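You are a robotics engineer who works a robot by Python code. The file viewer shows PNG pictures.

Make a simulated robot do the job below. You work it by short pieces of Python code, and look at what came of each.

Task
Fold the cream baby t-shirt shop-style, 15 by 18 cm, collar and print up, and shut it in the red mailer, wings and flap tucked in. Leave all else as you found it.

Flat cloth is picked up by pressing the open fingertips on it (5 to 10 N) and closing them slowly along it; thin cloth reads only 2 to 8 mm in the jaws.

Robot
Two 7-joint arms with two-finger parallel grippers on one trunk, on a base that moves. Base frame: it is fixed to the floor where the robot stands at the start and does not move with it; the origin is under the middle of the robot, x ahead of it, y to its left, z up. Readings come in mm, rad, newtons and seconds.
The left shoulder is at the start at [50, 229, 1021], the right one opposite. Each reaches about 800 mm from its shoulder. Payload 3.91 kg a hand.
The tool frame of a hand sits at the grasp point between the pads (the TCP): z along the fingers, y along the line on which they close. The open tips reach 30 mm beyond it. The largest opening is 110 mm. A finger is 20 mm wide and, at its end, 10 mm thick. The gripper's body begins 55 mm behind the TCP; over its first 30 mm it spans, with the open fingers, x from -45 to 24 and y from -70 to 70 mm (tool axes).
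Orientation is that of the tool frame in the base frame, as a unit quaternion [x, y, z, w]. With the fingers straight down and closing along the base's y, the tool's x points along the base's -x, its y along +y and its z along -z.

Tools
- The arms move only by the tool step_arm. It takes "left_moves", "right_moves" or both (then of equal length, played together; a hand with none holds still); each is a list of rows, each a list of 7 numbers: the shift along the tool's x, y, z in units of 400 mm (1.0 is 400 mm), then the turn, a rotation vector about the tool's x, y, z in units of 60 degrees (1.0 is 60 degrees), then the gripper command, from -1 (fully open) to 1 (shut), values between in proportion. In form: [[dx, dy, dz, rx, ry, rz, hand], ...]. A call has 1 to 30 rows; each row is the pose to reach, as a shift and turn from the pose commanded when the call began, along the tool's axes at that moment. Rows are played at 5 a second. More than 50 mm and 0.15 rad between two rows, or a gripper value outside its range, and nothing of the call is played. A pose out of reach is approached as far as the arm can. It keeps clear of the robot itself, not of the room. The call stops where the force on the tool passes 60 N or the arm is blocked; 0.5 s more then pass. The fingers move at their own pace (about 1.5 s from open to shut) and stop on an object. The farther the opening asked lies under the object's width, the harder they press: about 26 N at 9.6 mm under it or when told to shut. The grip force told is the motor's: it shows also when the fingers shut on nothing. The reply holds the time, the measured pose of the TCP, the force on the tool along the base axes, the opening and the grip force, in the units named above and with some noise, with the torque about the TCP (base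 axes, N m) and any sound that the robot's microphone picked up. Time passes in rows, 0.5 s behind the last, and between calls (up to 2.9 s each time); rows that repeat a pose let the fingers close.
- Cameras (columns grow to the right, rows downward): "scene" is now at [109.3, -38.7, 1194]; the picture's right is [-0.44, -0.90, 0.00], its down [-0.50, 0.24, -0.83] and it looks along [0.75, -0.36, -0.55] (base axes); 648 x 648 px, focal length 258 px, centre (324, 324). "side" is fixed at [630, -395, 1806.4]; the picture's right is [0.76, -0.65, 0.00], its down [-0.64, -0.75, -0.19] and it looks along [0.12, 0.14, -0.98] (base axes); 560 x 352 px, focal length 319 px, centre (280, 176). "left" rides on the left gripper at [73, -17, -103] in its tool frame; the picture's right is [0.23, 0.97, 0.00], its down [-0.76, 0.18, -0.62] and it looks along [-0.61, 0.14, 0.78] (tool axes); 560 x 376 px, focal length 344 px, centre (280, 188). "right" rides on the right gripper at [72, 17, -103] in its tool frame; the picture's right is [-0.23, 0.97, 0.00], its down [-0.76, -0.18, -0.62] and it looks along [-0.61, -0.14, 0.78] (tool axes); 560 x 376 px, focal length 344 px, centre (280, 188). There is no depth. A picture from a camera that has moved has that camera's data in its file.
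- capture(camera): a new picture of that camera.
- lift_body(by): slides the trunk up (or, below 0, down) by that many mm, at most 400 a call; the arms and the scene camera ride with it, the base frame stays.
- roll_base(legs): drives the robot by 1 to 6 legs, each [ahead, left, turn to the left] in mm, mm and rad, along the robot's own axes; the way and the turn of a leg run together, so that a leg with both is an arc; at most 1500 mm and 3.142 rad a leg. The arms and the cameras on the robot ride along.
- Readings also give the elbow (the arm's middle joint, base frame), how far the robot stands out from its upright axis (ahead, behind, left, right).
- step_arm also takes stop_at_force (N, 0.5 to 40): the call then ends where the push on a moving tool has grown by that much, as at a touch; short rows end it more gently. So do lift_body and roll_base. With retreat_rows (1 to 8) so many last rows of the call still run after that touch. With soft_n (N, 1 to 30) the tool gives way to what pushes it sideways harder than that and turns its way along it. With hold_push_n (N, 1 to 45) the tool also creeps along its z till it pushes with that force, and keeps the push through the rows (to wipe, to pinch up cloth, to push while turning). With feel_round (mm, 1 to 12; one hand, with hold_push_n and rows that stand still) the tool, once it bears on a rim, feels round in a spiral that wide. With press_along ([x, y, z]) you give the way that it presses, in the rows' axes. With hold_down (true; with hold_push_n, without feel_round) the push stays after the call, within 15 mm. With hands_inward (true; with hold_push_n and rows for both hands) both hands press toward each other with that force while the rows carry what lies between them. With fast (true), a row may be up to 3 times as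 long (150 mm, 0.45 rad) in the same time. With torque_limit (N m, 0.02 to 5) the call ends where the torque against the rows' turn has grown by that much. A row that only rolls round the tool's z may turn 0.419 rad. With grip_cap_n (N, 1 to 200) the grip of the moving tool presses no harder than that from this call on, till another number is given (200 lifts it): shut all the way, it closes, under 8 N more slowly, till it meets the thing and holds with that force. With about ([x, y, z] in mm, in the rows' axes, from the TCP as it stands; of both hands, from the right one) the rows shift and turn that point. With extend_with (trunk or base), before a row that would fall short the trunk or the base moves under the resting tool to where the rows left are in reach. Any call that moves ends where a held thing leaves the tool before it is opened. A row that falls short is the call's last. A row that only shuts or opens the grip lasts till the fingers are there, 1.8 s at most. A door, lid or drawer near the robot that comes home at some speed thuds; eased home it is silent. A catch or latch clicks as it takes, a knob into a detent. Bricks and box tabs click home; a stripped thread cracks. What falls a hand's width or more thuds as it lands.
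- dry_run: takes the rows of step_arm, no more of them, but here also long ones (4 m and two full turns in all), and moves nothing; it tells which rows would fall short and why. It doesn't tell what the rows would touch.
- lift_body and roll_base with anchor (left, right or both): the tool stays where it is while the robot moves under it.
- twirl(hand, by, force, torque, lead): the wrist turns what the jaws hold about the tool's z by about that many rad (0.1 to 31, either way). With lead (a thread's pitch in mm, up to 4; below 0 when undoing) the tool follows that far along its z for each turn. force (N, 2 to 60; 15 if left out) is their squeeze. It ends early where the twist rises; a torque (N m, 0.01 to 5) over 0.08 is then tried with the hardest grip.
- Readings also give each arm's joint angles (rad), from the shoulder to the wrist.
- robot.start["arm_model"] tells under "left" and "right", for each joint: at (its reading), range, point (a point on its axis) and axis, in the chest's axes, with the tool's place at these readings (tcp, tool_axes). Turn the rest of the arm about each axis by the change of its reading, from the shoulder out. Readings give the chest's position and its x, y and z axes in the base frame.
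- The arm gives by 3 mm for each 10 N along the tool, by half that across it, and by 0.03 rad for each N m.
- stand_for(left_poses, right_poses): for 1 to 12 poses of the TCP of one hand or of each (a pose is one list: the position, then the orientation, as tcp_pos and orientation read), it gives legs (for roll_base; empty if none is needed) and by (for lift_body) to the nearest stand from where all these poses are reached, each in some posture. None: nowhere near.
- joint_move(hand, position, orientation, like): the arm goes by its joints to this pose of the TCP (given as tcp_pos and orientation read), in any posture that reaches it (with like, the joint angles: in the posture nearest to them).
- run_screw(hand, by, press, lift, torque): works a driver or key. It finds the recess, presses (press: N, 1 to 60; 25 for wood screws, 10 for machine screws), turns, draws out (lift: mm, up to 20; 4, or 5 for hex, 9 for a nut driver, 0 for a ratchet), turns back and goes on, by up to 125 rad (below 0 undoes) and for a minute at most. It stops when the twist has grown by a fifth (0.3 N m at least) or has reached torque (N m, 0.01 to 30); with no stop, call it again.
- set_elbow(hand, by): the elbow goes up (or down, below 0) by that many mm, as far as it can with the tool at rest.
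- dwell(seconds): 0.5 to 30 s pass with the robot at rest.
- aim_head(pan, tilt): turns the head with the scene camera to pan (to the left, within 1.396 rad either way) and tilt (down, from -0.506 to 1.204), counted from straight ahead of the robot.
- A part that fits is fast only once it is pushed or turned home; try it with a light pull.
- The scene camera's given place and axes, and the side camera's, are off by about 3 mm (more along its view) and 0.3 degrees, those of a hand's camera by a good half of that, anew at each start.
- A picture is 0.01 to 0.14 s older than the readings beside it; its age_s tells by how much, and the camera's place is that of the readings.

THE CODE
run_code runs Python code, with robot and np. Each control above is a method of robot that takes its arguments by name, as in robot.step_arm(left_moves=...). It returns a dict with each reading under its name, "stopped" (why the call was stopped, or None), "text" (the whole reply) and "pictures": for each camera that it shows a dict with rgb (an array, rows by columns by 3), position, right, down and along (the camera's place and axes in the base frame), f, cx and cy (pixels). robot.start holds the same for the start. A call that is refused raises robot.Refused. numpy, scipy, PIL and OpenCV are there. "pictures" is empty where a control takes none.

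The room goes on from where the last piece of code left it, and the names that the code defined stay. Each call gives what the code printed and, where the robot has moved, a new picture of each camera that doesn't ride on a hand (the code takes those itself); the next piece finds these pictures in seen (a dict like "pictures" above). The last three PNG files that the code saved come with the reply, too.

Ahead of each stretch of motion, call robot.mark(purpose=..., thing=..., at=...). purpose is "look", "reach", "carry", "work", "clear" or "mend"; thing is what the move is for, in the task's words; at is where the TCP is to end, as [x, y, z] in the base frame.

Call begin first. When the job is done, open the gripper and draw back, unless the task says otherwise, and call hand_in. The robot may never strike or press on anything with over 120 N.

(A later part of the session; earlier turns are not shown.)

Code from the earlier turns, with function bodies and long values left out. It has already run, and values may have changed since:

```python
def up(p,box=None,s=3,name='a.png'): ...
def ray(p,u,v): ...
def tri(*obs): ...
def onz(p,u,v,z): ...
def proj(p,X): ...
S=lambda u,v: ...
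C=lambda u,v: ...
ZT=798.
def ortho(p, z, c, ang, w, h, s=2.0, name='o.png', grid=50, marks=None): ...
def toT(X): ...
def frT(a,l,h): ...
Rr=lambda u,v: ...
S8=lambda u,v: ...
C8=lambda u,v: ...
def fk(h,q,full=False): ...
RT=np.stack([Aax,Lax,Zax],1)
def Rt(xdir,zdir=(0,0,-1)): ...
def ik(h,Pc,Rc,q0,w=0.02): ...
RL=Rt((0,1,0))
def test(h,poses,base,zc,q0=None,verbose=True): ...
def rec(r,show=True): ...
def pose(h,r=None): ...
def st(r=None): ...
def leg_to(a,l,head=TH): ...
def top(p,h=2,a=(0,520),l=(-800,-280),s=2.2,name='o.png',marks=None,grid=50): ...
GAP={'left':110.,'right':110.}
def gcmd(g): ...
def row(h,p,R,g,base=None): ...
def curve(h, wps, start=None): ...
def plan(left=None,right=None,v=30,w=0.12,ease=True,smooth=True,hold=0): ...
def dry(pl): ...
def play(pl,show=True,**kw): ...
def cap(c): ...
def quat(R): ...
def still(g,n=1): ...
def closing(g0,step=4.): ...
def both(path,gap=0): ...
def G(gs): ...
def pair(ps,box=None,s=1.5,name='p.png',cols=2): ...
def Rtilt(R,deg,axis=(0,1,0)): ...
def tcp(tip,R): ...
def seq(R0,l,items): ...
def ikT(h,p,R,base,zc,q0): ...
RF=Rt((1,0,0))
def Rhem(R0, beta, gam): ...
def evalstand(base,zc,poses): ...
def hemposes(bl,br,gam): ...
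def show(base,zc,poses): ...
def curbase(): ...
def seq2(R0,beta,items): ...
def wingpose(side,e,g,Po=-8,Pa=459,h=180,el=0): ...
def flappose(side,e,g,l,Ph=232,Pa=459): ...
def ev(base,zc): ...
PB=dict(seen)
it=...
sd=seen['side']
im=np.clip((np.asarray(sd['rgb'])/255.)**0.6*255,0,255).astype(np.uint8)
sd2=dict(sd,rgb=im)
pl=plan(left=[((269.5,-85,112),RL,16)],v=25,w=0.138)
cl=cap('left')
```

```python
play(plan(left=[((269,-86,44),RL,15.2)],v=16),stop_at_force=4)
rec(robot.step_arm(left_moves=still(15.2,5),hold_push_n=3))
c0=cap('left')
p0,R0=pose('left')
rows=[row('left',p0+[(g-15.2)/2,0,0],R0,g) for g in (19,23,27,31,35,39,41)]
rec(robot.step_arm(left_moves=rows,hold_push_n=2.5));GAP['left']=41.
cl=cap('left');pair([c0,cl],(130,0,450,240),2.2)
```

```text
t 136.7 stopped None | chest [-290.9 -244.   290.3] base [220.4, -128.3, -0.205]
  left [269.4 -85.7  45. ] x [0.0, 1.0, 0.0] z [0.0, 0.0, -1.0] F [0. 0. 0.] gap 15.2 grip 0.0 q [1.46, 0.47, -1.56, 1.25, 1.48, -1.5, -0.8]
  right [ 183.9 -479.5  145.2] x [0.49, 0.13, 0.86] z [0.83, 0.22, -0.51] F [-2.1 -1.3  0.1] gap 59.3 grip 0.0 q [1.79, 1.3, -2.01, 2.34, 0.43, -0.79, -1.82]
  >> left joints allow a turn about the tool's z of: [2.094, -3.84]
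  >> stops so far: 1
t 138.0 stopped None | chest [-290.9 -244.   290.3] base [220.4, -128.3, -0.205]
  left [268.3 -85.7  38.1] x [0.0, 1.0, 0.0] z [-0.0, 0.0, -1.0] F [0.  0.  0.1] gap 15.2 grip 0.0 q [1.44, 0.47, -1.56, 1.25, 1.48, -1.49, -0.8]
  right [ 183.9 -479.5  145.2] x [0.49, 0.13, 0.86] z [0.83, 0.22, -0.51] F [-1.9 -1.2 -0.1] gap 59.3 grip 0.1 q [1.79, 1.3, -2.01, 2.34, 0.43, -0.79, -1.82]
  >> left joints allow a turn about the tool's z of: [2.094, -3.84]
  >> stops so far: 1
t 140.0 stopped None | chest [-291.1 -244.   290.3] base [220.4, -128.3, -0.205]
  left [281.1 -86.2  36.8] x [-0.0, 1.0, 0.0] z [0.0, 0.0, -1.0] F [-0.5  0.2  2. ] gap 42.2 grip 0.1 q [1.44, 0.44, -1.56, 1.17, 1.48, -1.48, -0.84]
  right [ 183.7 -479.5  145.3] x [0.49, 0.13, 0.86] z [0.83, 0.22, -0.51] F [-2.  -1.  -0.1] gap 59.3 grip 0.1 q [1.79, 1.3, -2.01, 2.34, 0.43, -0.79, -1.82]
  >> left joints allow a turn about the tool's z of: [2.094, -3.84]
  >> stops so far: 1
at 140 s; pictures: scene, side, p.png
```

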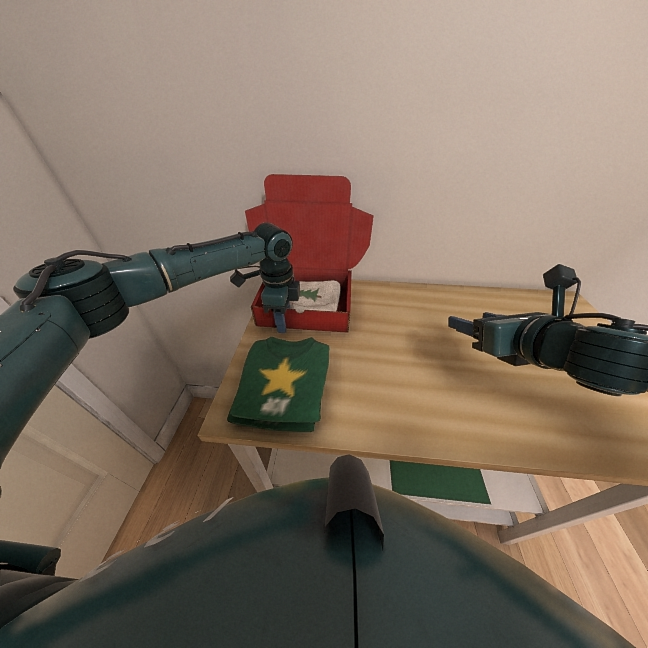

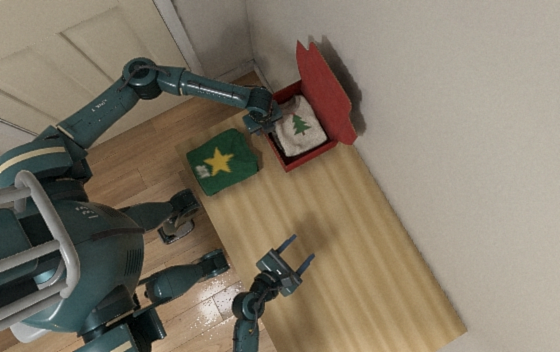

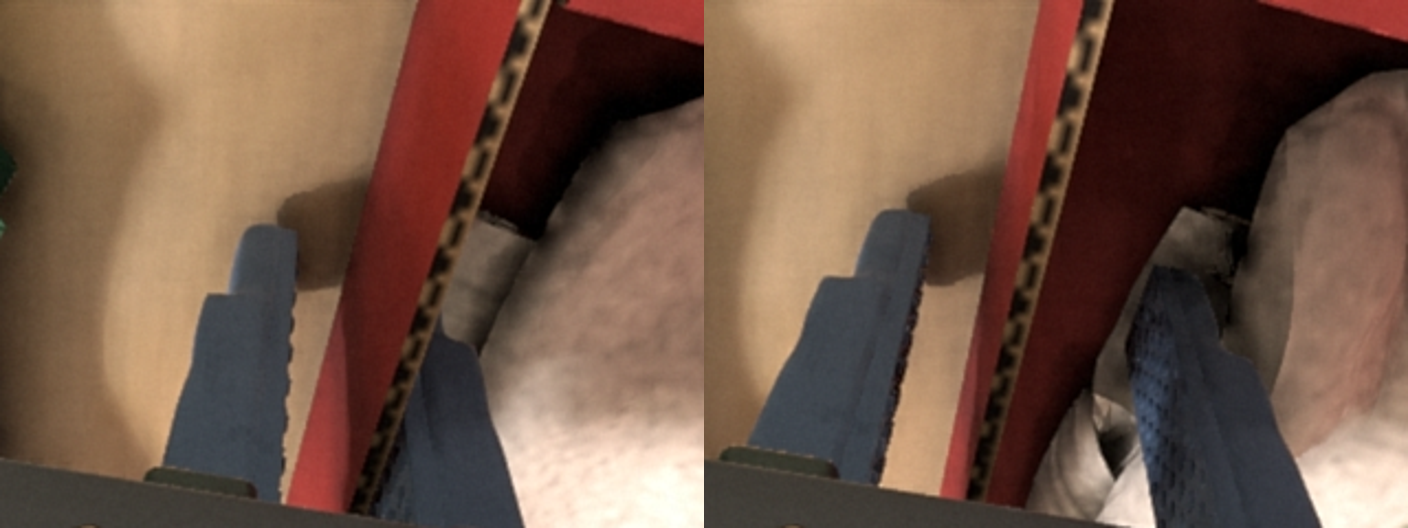

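```python
robot.mark(purpose='clear',thing='folded t-shirt',at=frT(285,-90,150).tolist())
play(plan(left=[((281,-86,48),RL,42.2),((277,-86,75),RL,42.2),((278,-86,112),RL,44),((292,-90,155),Rtilt(RL,-6),50)],v=18))
cl=cap('left');up(cl,None,2,'l.png');top(cl,h=18,a=(260,470),l=(-250,0),s=4.5,name='o2.png',grid=20)
def bright(p,g=0.6): return dict(p,rgb=np.clip((np.asarray(p['rgb'])/255.)**g*255,0,255).astype(np.uint8))
top(bright(cap('side')),h=18,a=(250,500),l=(-280,20),s=3.5,name='o3.png',grid=20);
```

```text
t 142.3 stopped None | chest [-290.9 -244.1  290.3] base [220.4, -128.3, -0.205]
  left [293.7 -90.1 154.4] x [-0.0, 1.0, 0.0] z [0.1, 0.0, -1.0] F [ 0.1  0.  -0.4] gap 50.2 grip 0.0 q [1.61, 0.44, -1.46, 1.21, 1.49, -1.64, -0.81]
  right [ 183.9 -479.6  145.1] x [0.49, 0.13, 0.86] z [0.83, 0.22, -0.51] F [-2.  -1.2 -0.1] gap 59.3 grip 0.0 q [1.79, 1.3, -2.01, 2.34, 0.43, -0.79, -1.82]
  >> left joints allow a turn about the tool's z of: [2.094, -3.84]
  >> stops so far: 1
at 142 s; pictures: scene, side, l.png, o2.png, o3.png
```

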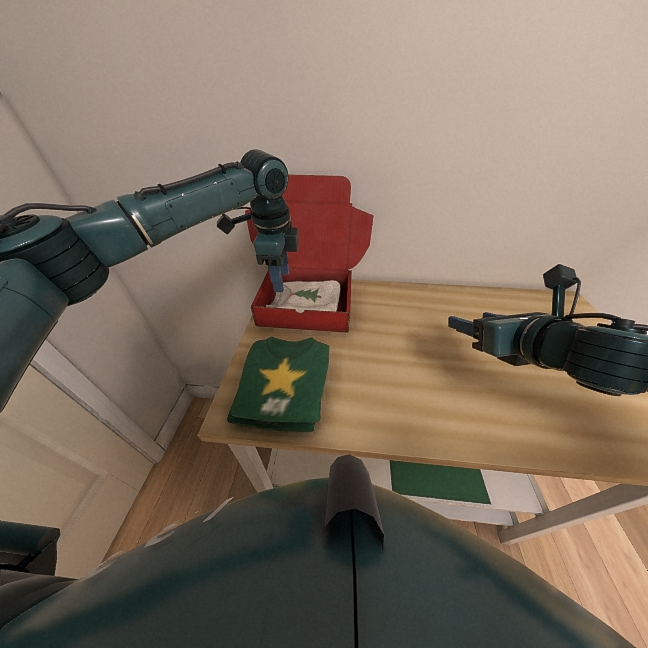

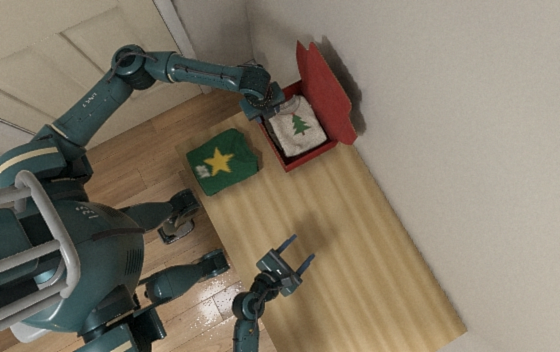

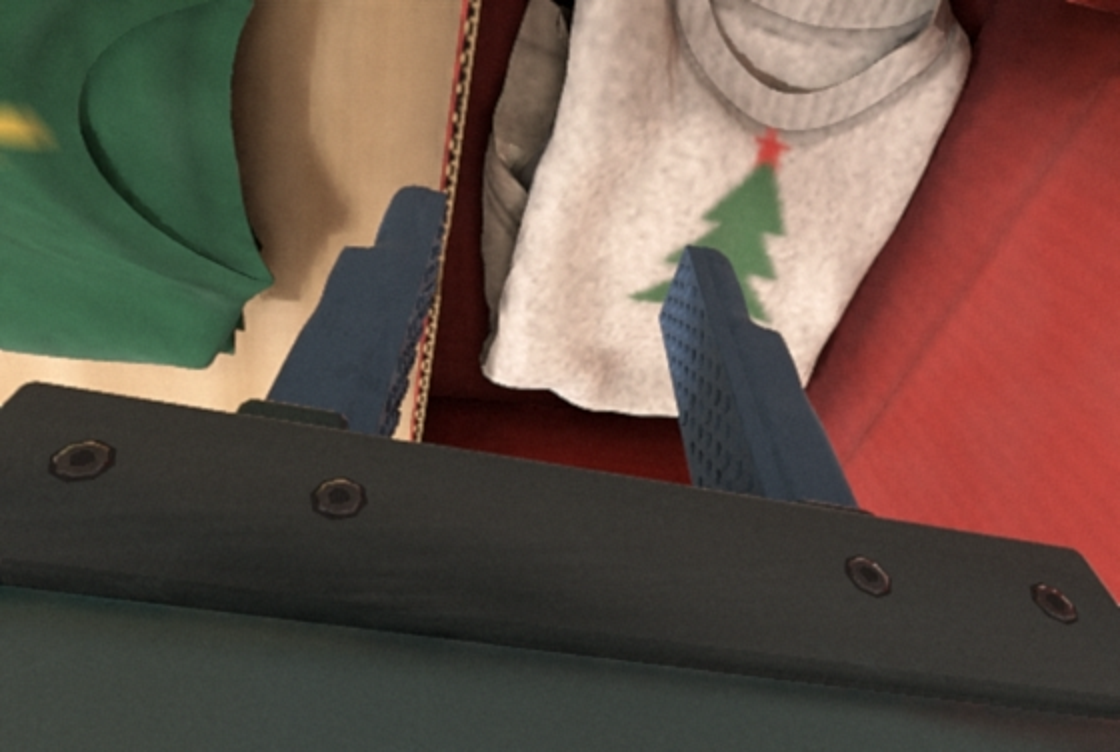

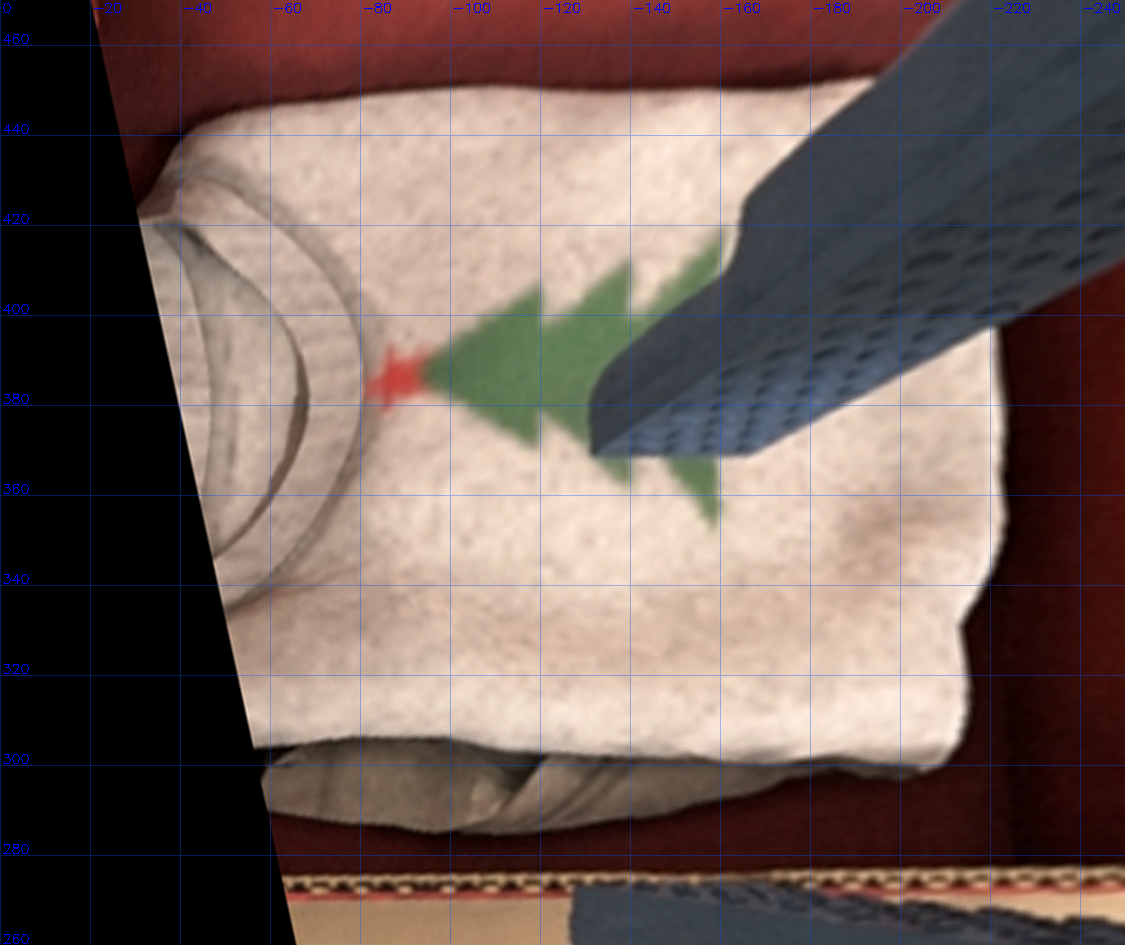

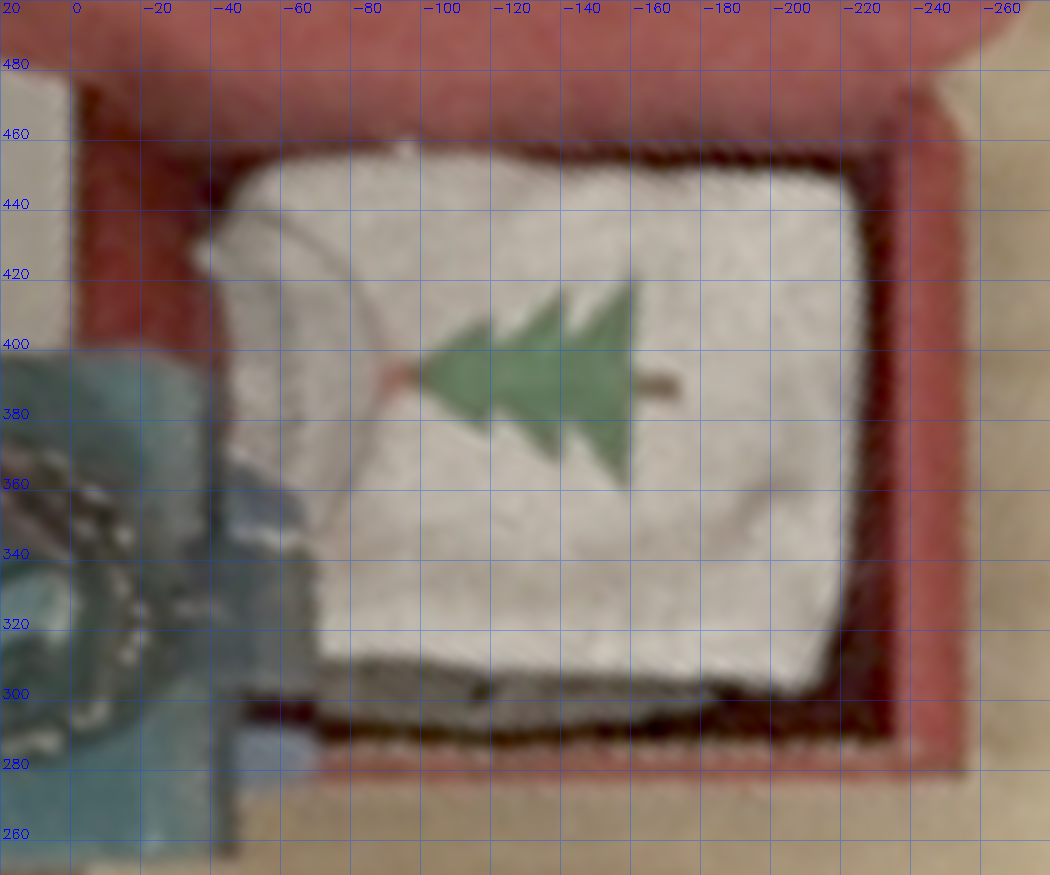

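```python
robot.mark(purpose='mend',thing='folded t-shirt hem corner',at=frT(286,-100,42).tolist())
play(plan(left=[((270,-100,112),RL,15),((268.5,-100,85),RL,15),((268.5,-100,37.5),RL,15)],v=18,hold=1))
p0,R0=pose('left')
pl={'left':[(np.array([268.5+(g-15)/2,-100,h]),RL,g) for g,h in ((21,36.8),(27,36.8),(33,36.8),(39,37),(44,38),(49,40),(53,43))]}
play(pl)
cl=cap('left');up(cl,None,2,'l.png');top(bright(cap('side')),h=18,a=(250,500),l=(-280,20),s=3.5,name='o3.png',grid=20);
```

```text
t 144.8 stopped None | chest [-290.9 -244.1  289.2] base [220.4, -128.3, -0.205]
  left [ 267.8 -100.2   36.3] x [-0.0, 1.0, -0.01] z [0.0, -0.01, -1.0] F [ 0.1 -0.3 -0.3] gap 15.2 grip 0.0 q [1.44, 0.44, -1.56, 1.24, 1.47, -1.49, -0.77]
  right [ 183.9 -479.5  145.3] x [0.49, 0.13, 0.86] z [0.83, 0.22, -0.51] F [-2.  -1.1  0.2] gap 59.3 grip 0.0 q [1.79, 1.3, -2.01, 2.34, 0.44, -0.8, -1.82]
  >> left joints allow a turn about the tool's z of: [2.094, -3.84]
  >> stops so far: 1
t 146.5 stopped None | chest [-290.9 -244.1  289.2] base [220.4, -128.3, -0.205]
  left [ 287.9 -100.1   43.6] x [-0.0, 1.0, 0.0] z [0.0, 0.0, -1.0] F [-0.1 -0.  -0.1] gap 52.8 grip 0.1 q [1.45, 0.39, -1.55, 1.12, 1.48, -1.51, -0.84]
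  right [ 183.9 -479.5  145.2] x [0.49, 0.13, 0.86] z [0.83, 0.22, -0.51] F [-1.9 -1.2  0.2] gap 59.3 grip 0.0 q [1.79, 1.3, -2.01, 2.34, 0.44, -0.8, -1.82]
  >> left joints allow a turn about the tool's z of: [2.094, -3.84]
  >> stops so far: 1
at 147 s; pictures: scene, side, l.png, o3.png
```

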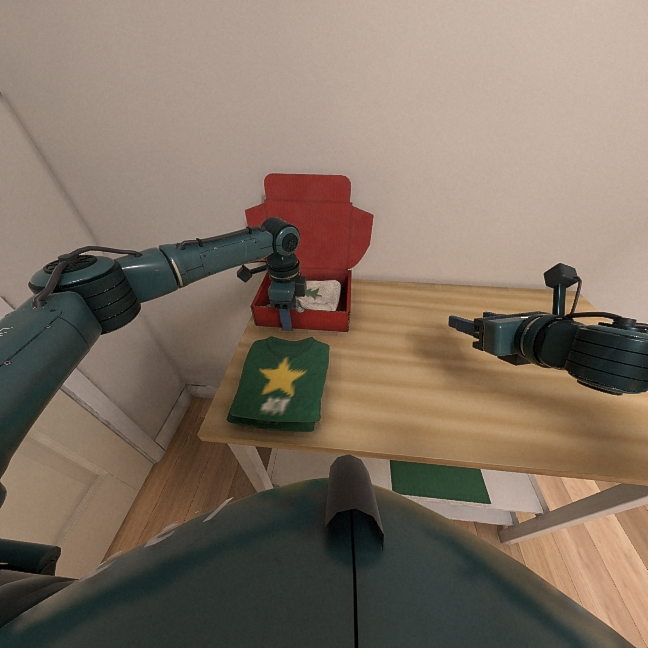

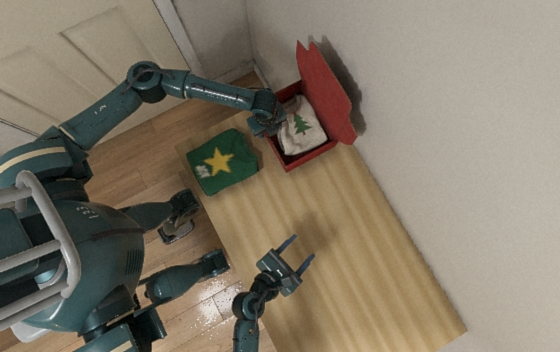

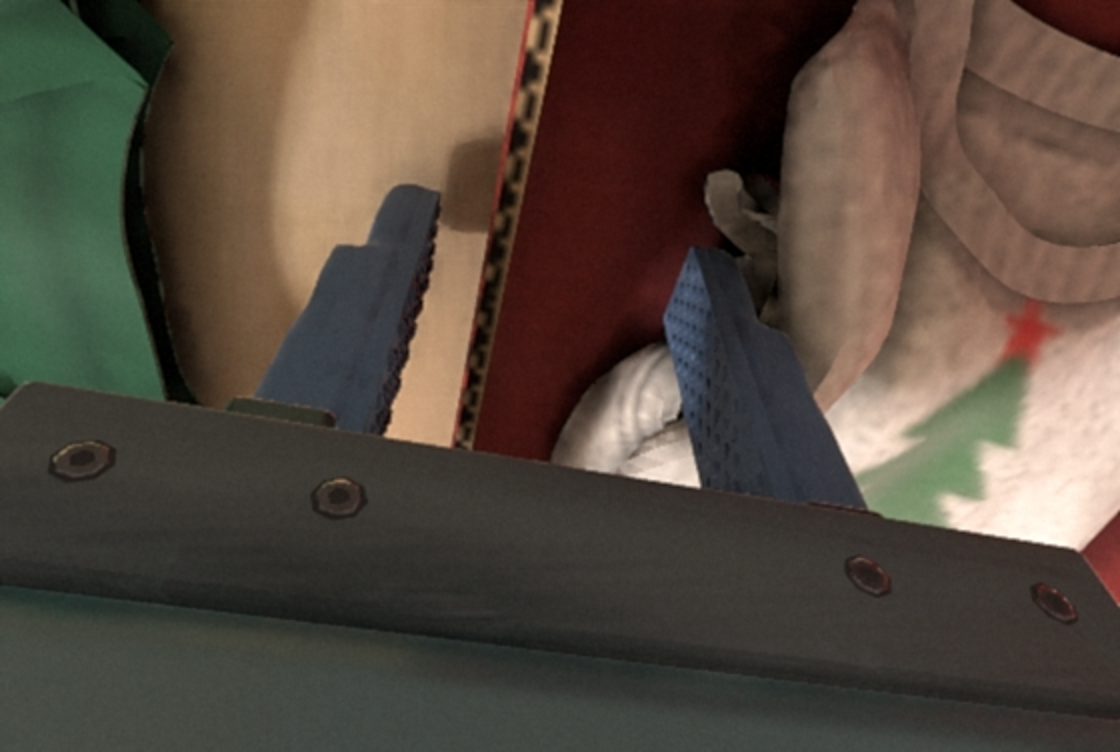

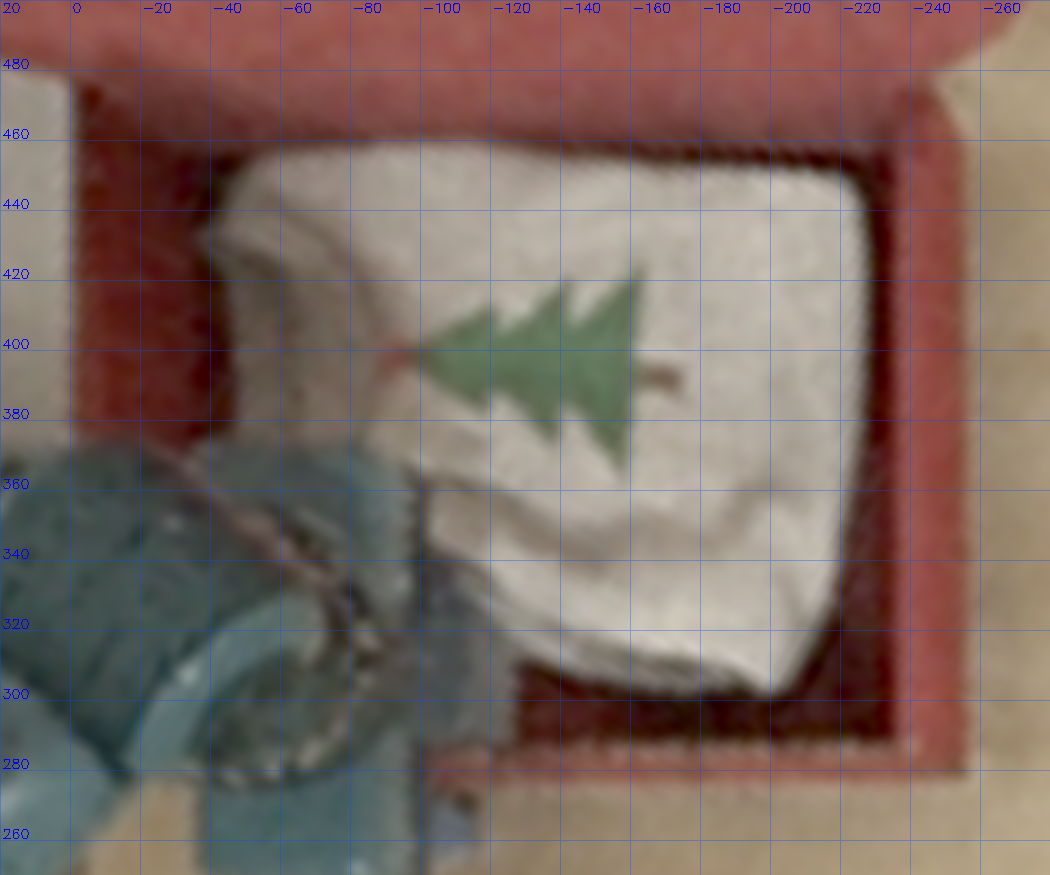

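```python
robot.mark(purpose='clear',thing='folded t-shirt',at=frT(292,-90,155).tolist())
play(plan(left=[((282,-100,46),RL,41),((276,-100,56),RL,30),((276,-98,85),RL,30),((279,-95,115),RL,38),((292,-90,155),Rtilt(RL,-6),50)],v=16))
cl=cap('left');up(cl,None,2,'l.png');top(cl,h=18,a=(260,470),l=(-250,0),s=4.5,name='o2.png',grid=20)
top(bright(cap('side')),h=18,a=(250,500),l=(-280,20),s=3.5,name='o3.png',grid=20);
```

```text
t 149.0 stopped None | chest [-291.1 -244.1  288.3] base [220.4, -128.3, -0.205]
  left [292.9 -89.4 154.8] x [0.0, 1.0, 0.0] z [0.1, 0.0, -0.99] F [ 0.2 -0.1 -0.1] gap 48.6 grip 0.1 q [1.63, 0.45, -1.49, 1.22, 1.51, -1.62, -0.81]
  right [ 183.9 -479.5  145.2] x [0.49, 0.13, 0.86] z [0.83, 0.22, -0.51] F [-1.7 -1.1  0. ] gap 59.3 grip 0.1 q [1.8, 1.3, -2.0, 2.34, 0.44, -0.8, -1.82]
  >> left joints allow a turn about the tool's z of: [2.094, -3.84]
  >> stops so far: 1
at 149 s; pictures: scene, side, l.png, o2.png, o3.png
```

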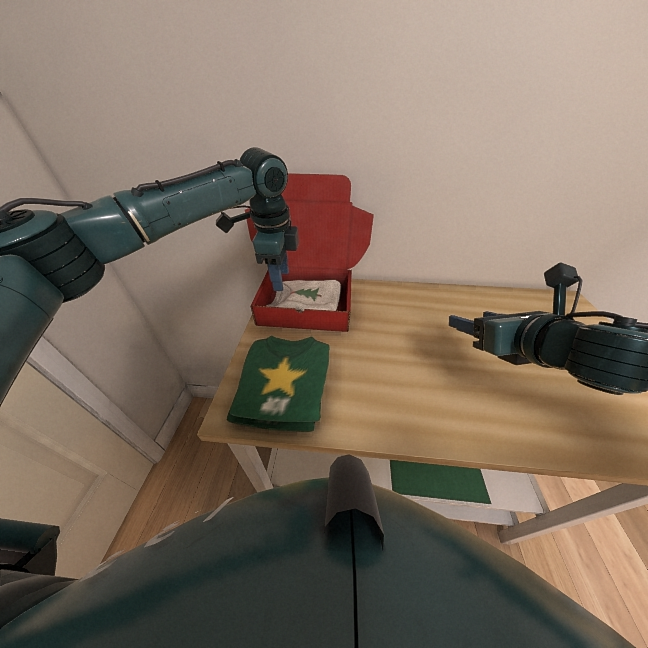

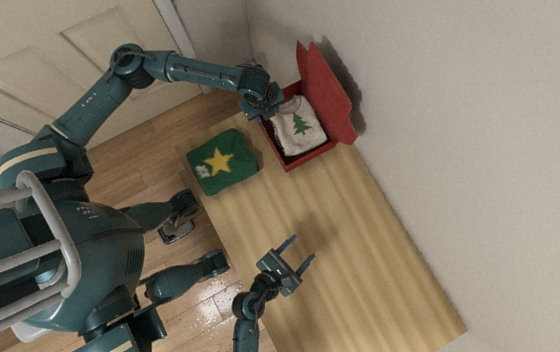

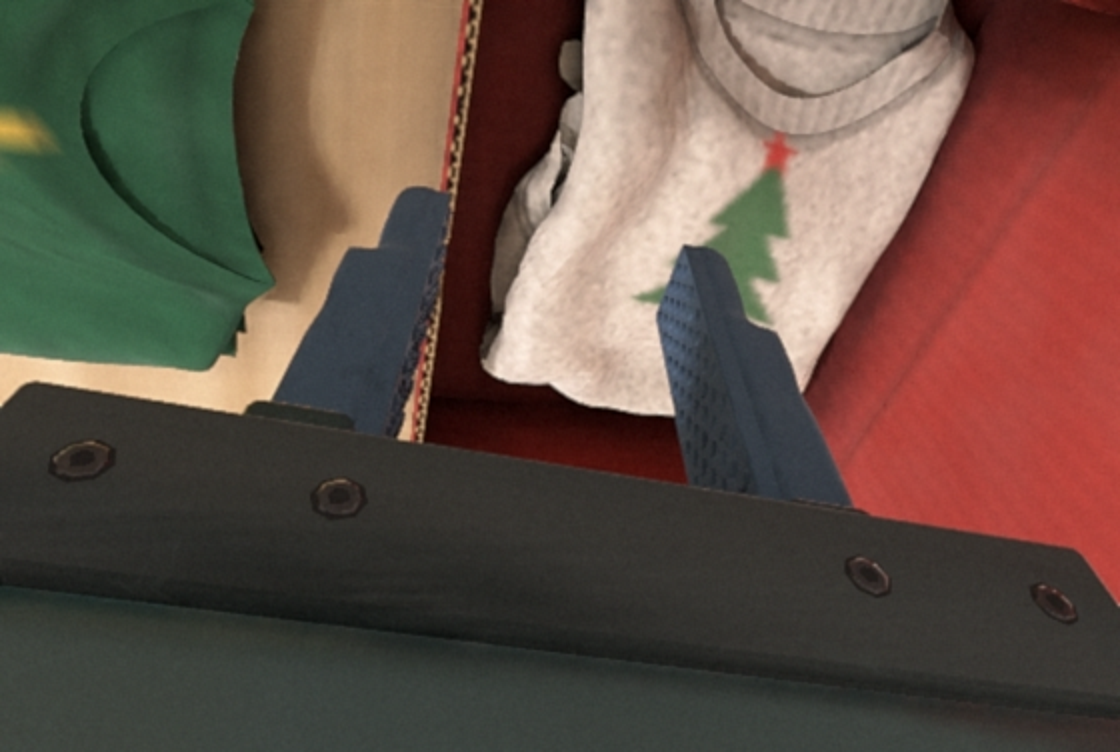

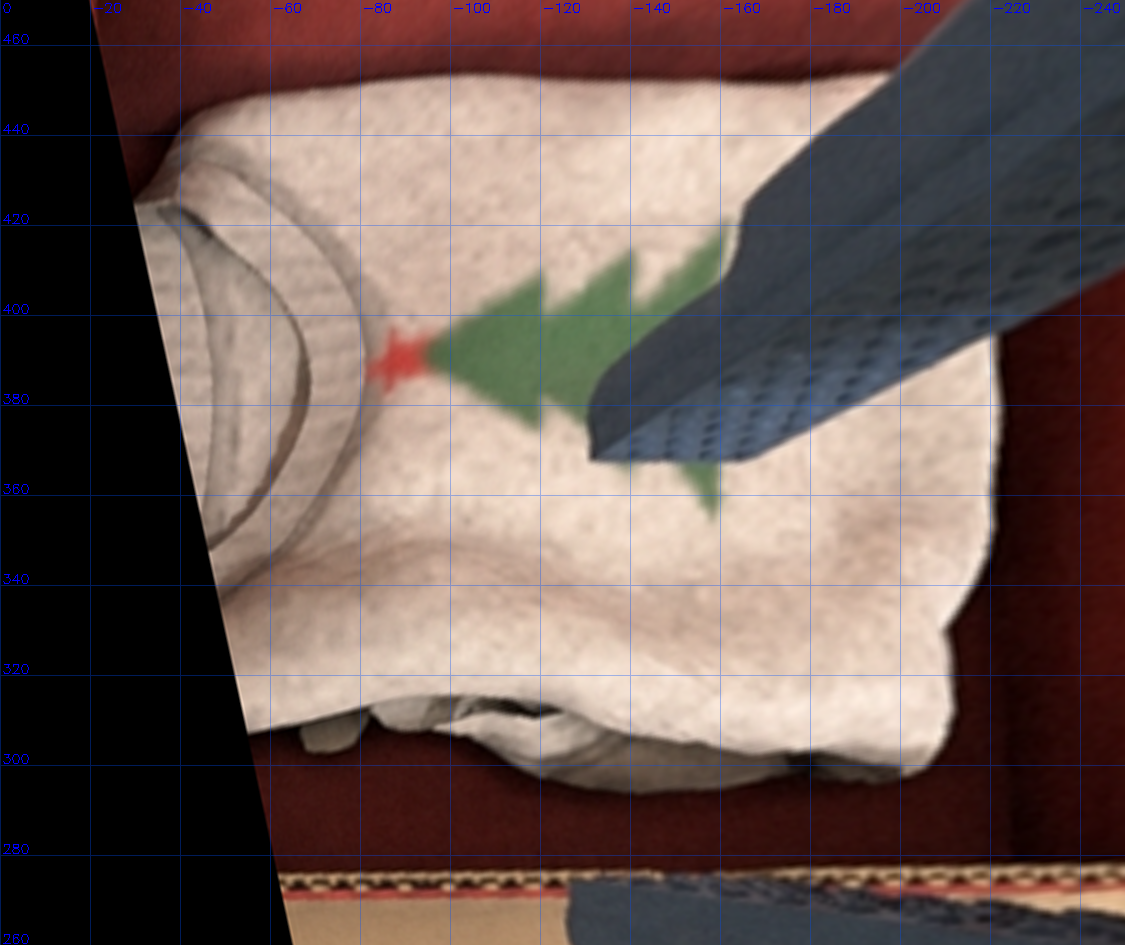

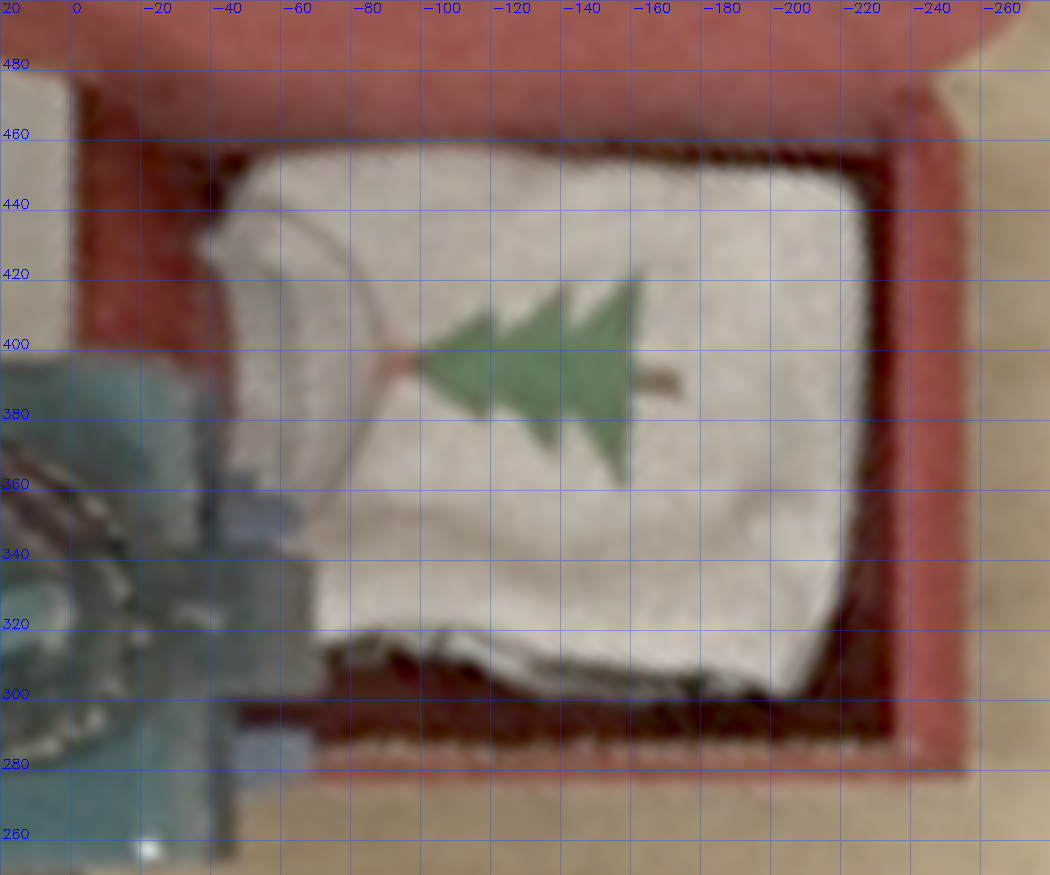

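```python
cs=cap('scene');up(cs,(245,255,360,340),10,'c.png')
top(bright(cs),h=35,a=(250,500),l=(-280,20),s=3.5,name='o1.png',grid=20)
# lid geometry from the clear scene picture and the side camera
Cb=lambda u,v:(PB['scene'],150+u/4,150+v/4)
for k,v in {'lidR':(S8(866,675),Cb(808,212)),'lidL':(S8(545,160),Cb(458,201)),'wingR tip':(S8(941,852),Cb(894,261)),'wingR mid':(S8(893,920),Cb(881,378)),'wingL tip':(S8(461,75),Cb(381,243)),'FR top':(S8(368,1102),Cb(801,648)),'FL top':(S8(88,603),Cb(406,624)),'BR top':(S8(780,880),Cb(807,480))}.items():
    x,e=tri(*v);print(k,toT(x),e)
def ona(p,u,v,a):
    o,d=ray(p,u,v);oT=toT(o);dT=RT.T@d;return oT+dT*(a-oT[0])/dT[0]
for k,(u,v) in {'flap top':(630,100),'flap crease':(630,206),'hinge':(640,472),'flapL':(461,198),'flapR':(800,210),'creaseL top':(461,212),'creaseL bot':(493,460),'creaseR top':(805,225),'creaseR bot':(790,470)}.items(): print(k,ona(*Cb(u,v),461))
```

```text
lidR [ 463.2 -236.8  243.1] [0.6, 0.6]
lidL [463.1 -28.4 241.9] [1.8, 1.8]
wingR tip [ 464.4 -292.1  215.9] [1.1, 1.1]
wingR mid [ 464.8 -293.4  140.8] [1.1, 1.1]
wingL tip [463.8  26.1 215.4] [1.0, 1.0]
FR top [ 279.5 -249.9   63.1] [0.6, 0.6]
FL top [279.9 -17.7  60.9] [1.5, 1.5]
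BR top [ 460.6 -249.4   65. ] [0.4, 0.4]
flap top [ 461.  -134.4  299.6]
flap crease [ 461.  -131.9  243.6]
hinge [ 461.  -131.2   64. ]
flapL [461.  -29.5 244.9]
flapR [ 461.  -232.6  244.6]
creaseL top [461.  -28.2 236.9]
creaseL bot [461.  -24.8  67.5]
creaseR top [ 461.  -236.1  236.3]
creaseR bot [ 461.  -237.5   71.9]
at 149 s; pictures: c.png, o1.png
```

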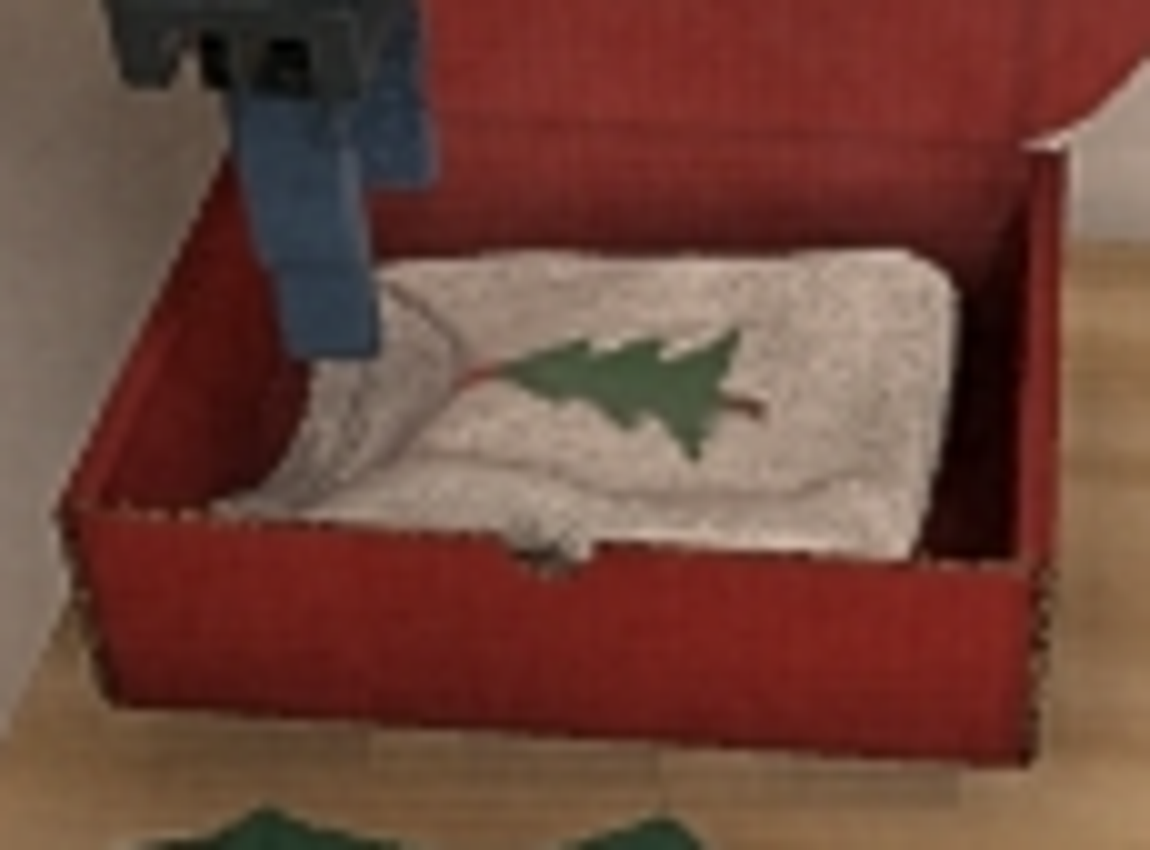

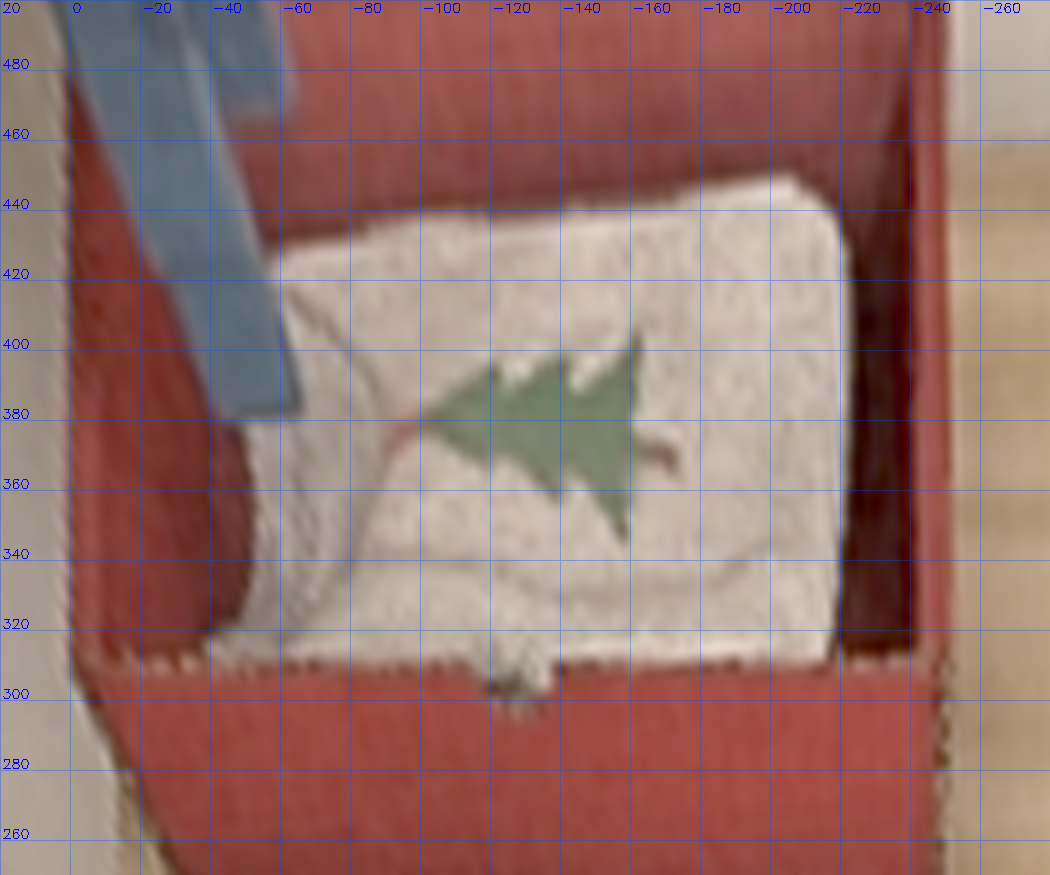

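```python
FC=np.array([453.5,246.5]);FL_=-108.
def flap_pose(e,g,P,back=0.):
    er=np.radians(e);z=np.array([np.cos(er),0,-np.sin(er)]);u=np.array([np.sin(er),0,np.cos(er)])
    R=Rt((0,1,0),z);return (tcp(np.array([P[0],FL_,P[1]])+u*g/2-back*z,R),R,g)
FP=FC+[-2,-16]
robot.mark(purpose='reach',thing='mailer flap',at=frT(*flap_pose(45,63,FP)[0]).tolist())
pl=plan(left=[((335,-100,270),Rtilt(RL,-30),58),flap_pose(45,63,FP,62)],v=28);r=dry(pl)
play(pl)
cl=cap('left');up(cl,None,2,'l.png');up(cap('scene'),(200,100,400,340),4.5,'c.png')
```

```text
dry: 10 rows; every row is in reach
t 151.6 stopped None | chest [-291.  -244.1  289.1] base [220.4, -128.3, -0.205]
  left [ 407.7 -108.8  318.7] x [0.0, 1.0, 0.0] z [0.71, 0.0, -0.71] F [ 0.3 -0.  -0.2] gap 63.1 grip 0.0 q [1.81, 0.34, -1.44, 1.05, 1.14, -1.27, -0.83]
  right [ 183.9 -479.4  145.2] x [0.49, 0.13, 0.86] z [0.83, 0.22, -0.51] F [-1.8 -1.2  0. ] gap 59.3 grip 0.0 q [1.79, 1.3, -2.01, 2.34, 0.44, -0.8, -1.82]
  >> left joints allow a turn about the tool's z of: [2.094, -4.538]
  >> stops so far: 1
at 152 s; pictures: scene, side, l.png, c.png
```

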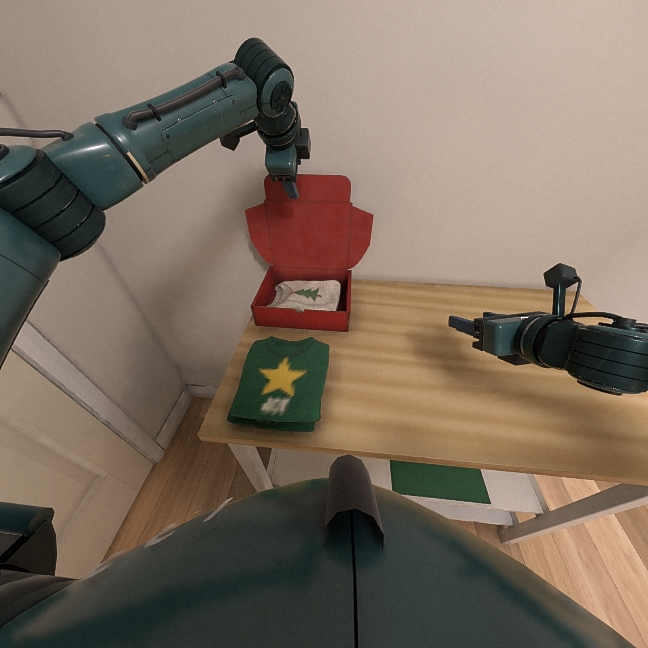

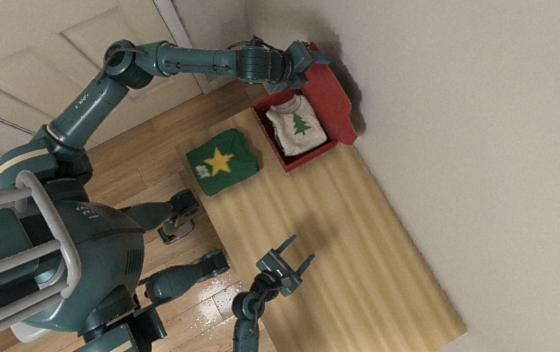

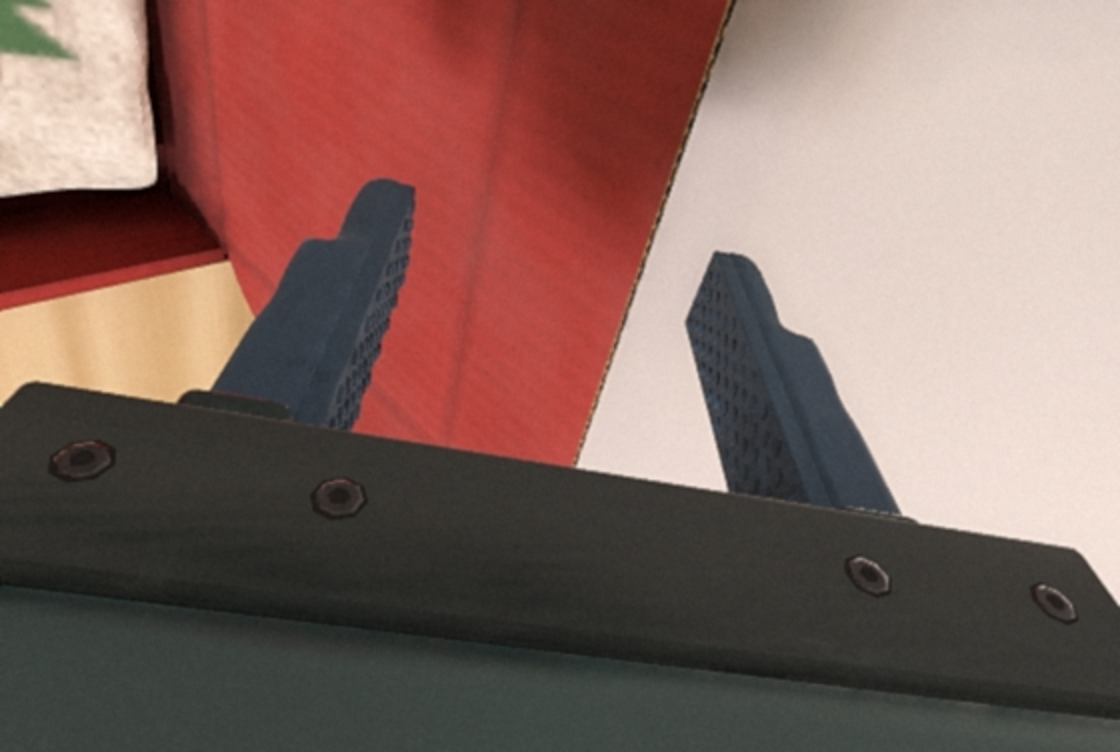

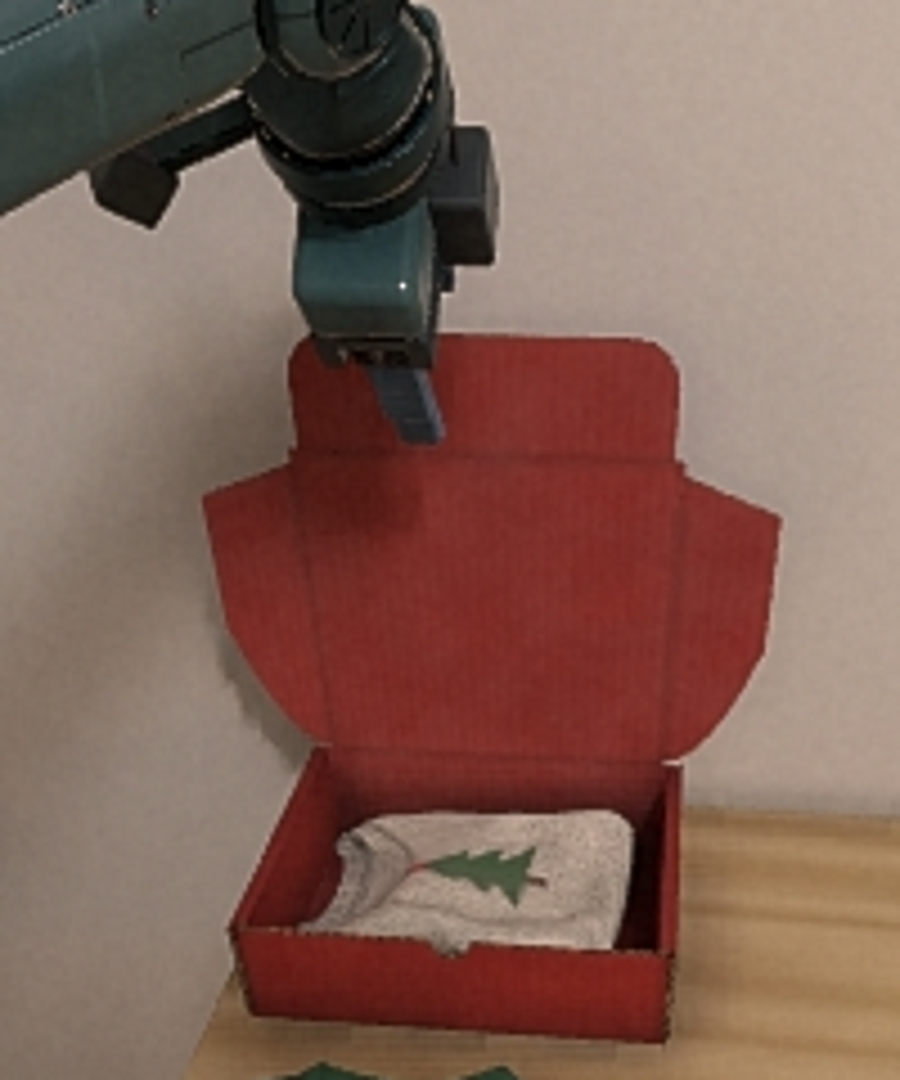

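```python
for a in (450,454,458,462):
    print(a,'top',ona(cl,721/2,20/2,a),ona(cl,577/2,460/2,a),'crease',ona(cl,511/2,40/2,a),ona(cl,452/2,420/2,a),'hinge',ona(cl,221/2,235/2,a))
print('BR inner corner',toT(onz(cl,222/2,249/2,ZT+66)))
top(bright(seen['side'],0.8),h=20,a=(250,500),l=(-280,20),s=3.5,name='o3.png',grid=20);
```

```text
450 top [450.  -56.1 303.6] [ 450.  -175.3  305.6] crease [450.  -77.3 249. ] [ 450.  -202.8  252.2] hinge [ 450.  -223.7   74. ]
454 top [454.  -56.7 301.2] [ 454.  -179.6  303.3] crease [454.  -78.6 244.9] [ 454.  -208.   248.2] hinge [ 454.  -229.6   64.4]
458 top [458.  -57.3 298.9] [ 458. -184.  301.] crease [458.  -79.9 240.8] [ 458.  -213.3  244.2] hinge [ 458.  -235.5   54.8]
462 top [462.  -58.  296.5] [ 462.  -188.4  298.7] crease [462.  -81.2 236.7] [ 462.  -218.5  240.2] hinge [ 462.  -241.4   45.2]
BR inner corner [ 453.3 -236.7   66. ]
at 152 s; pictures: o3.png
```

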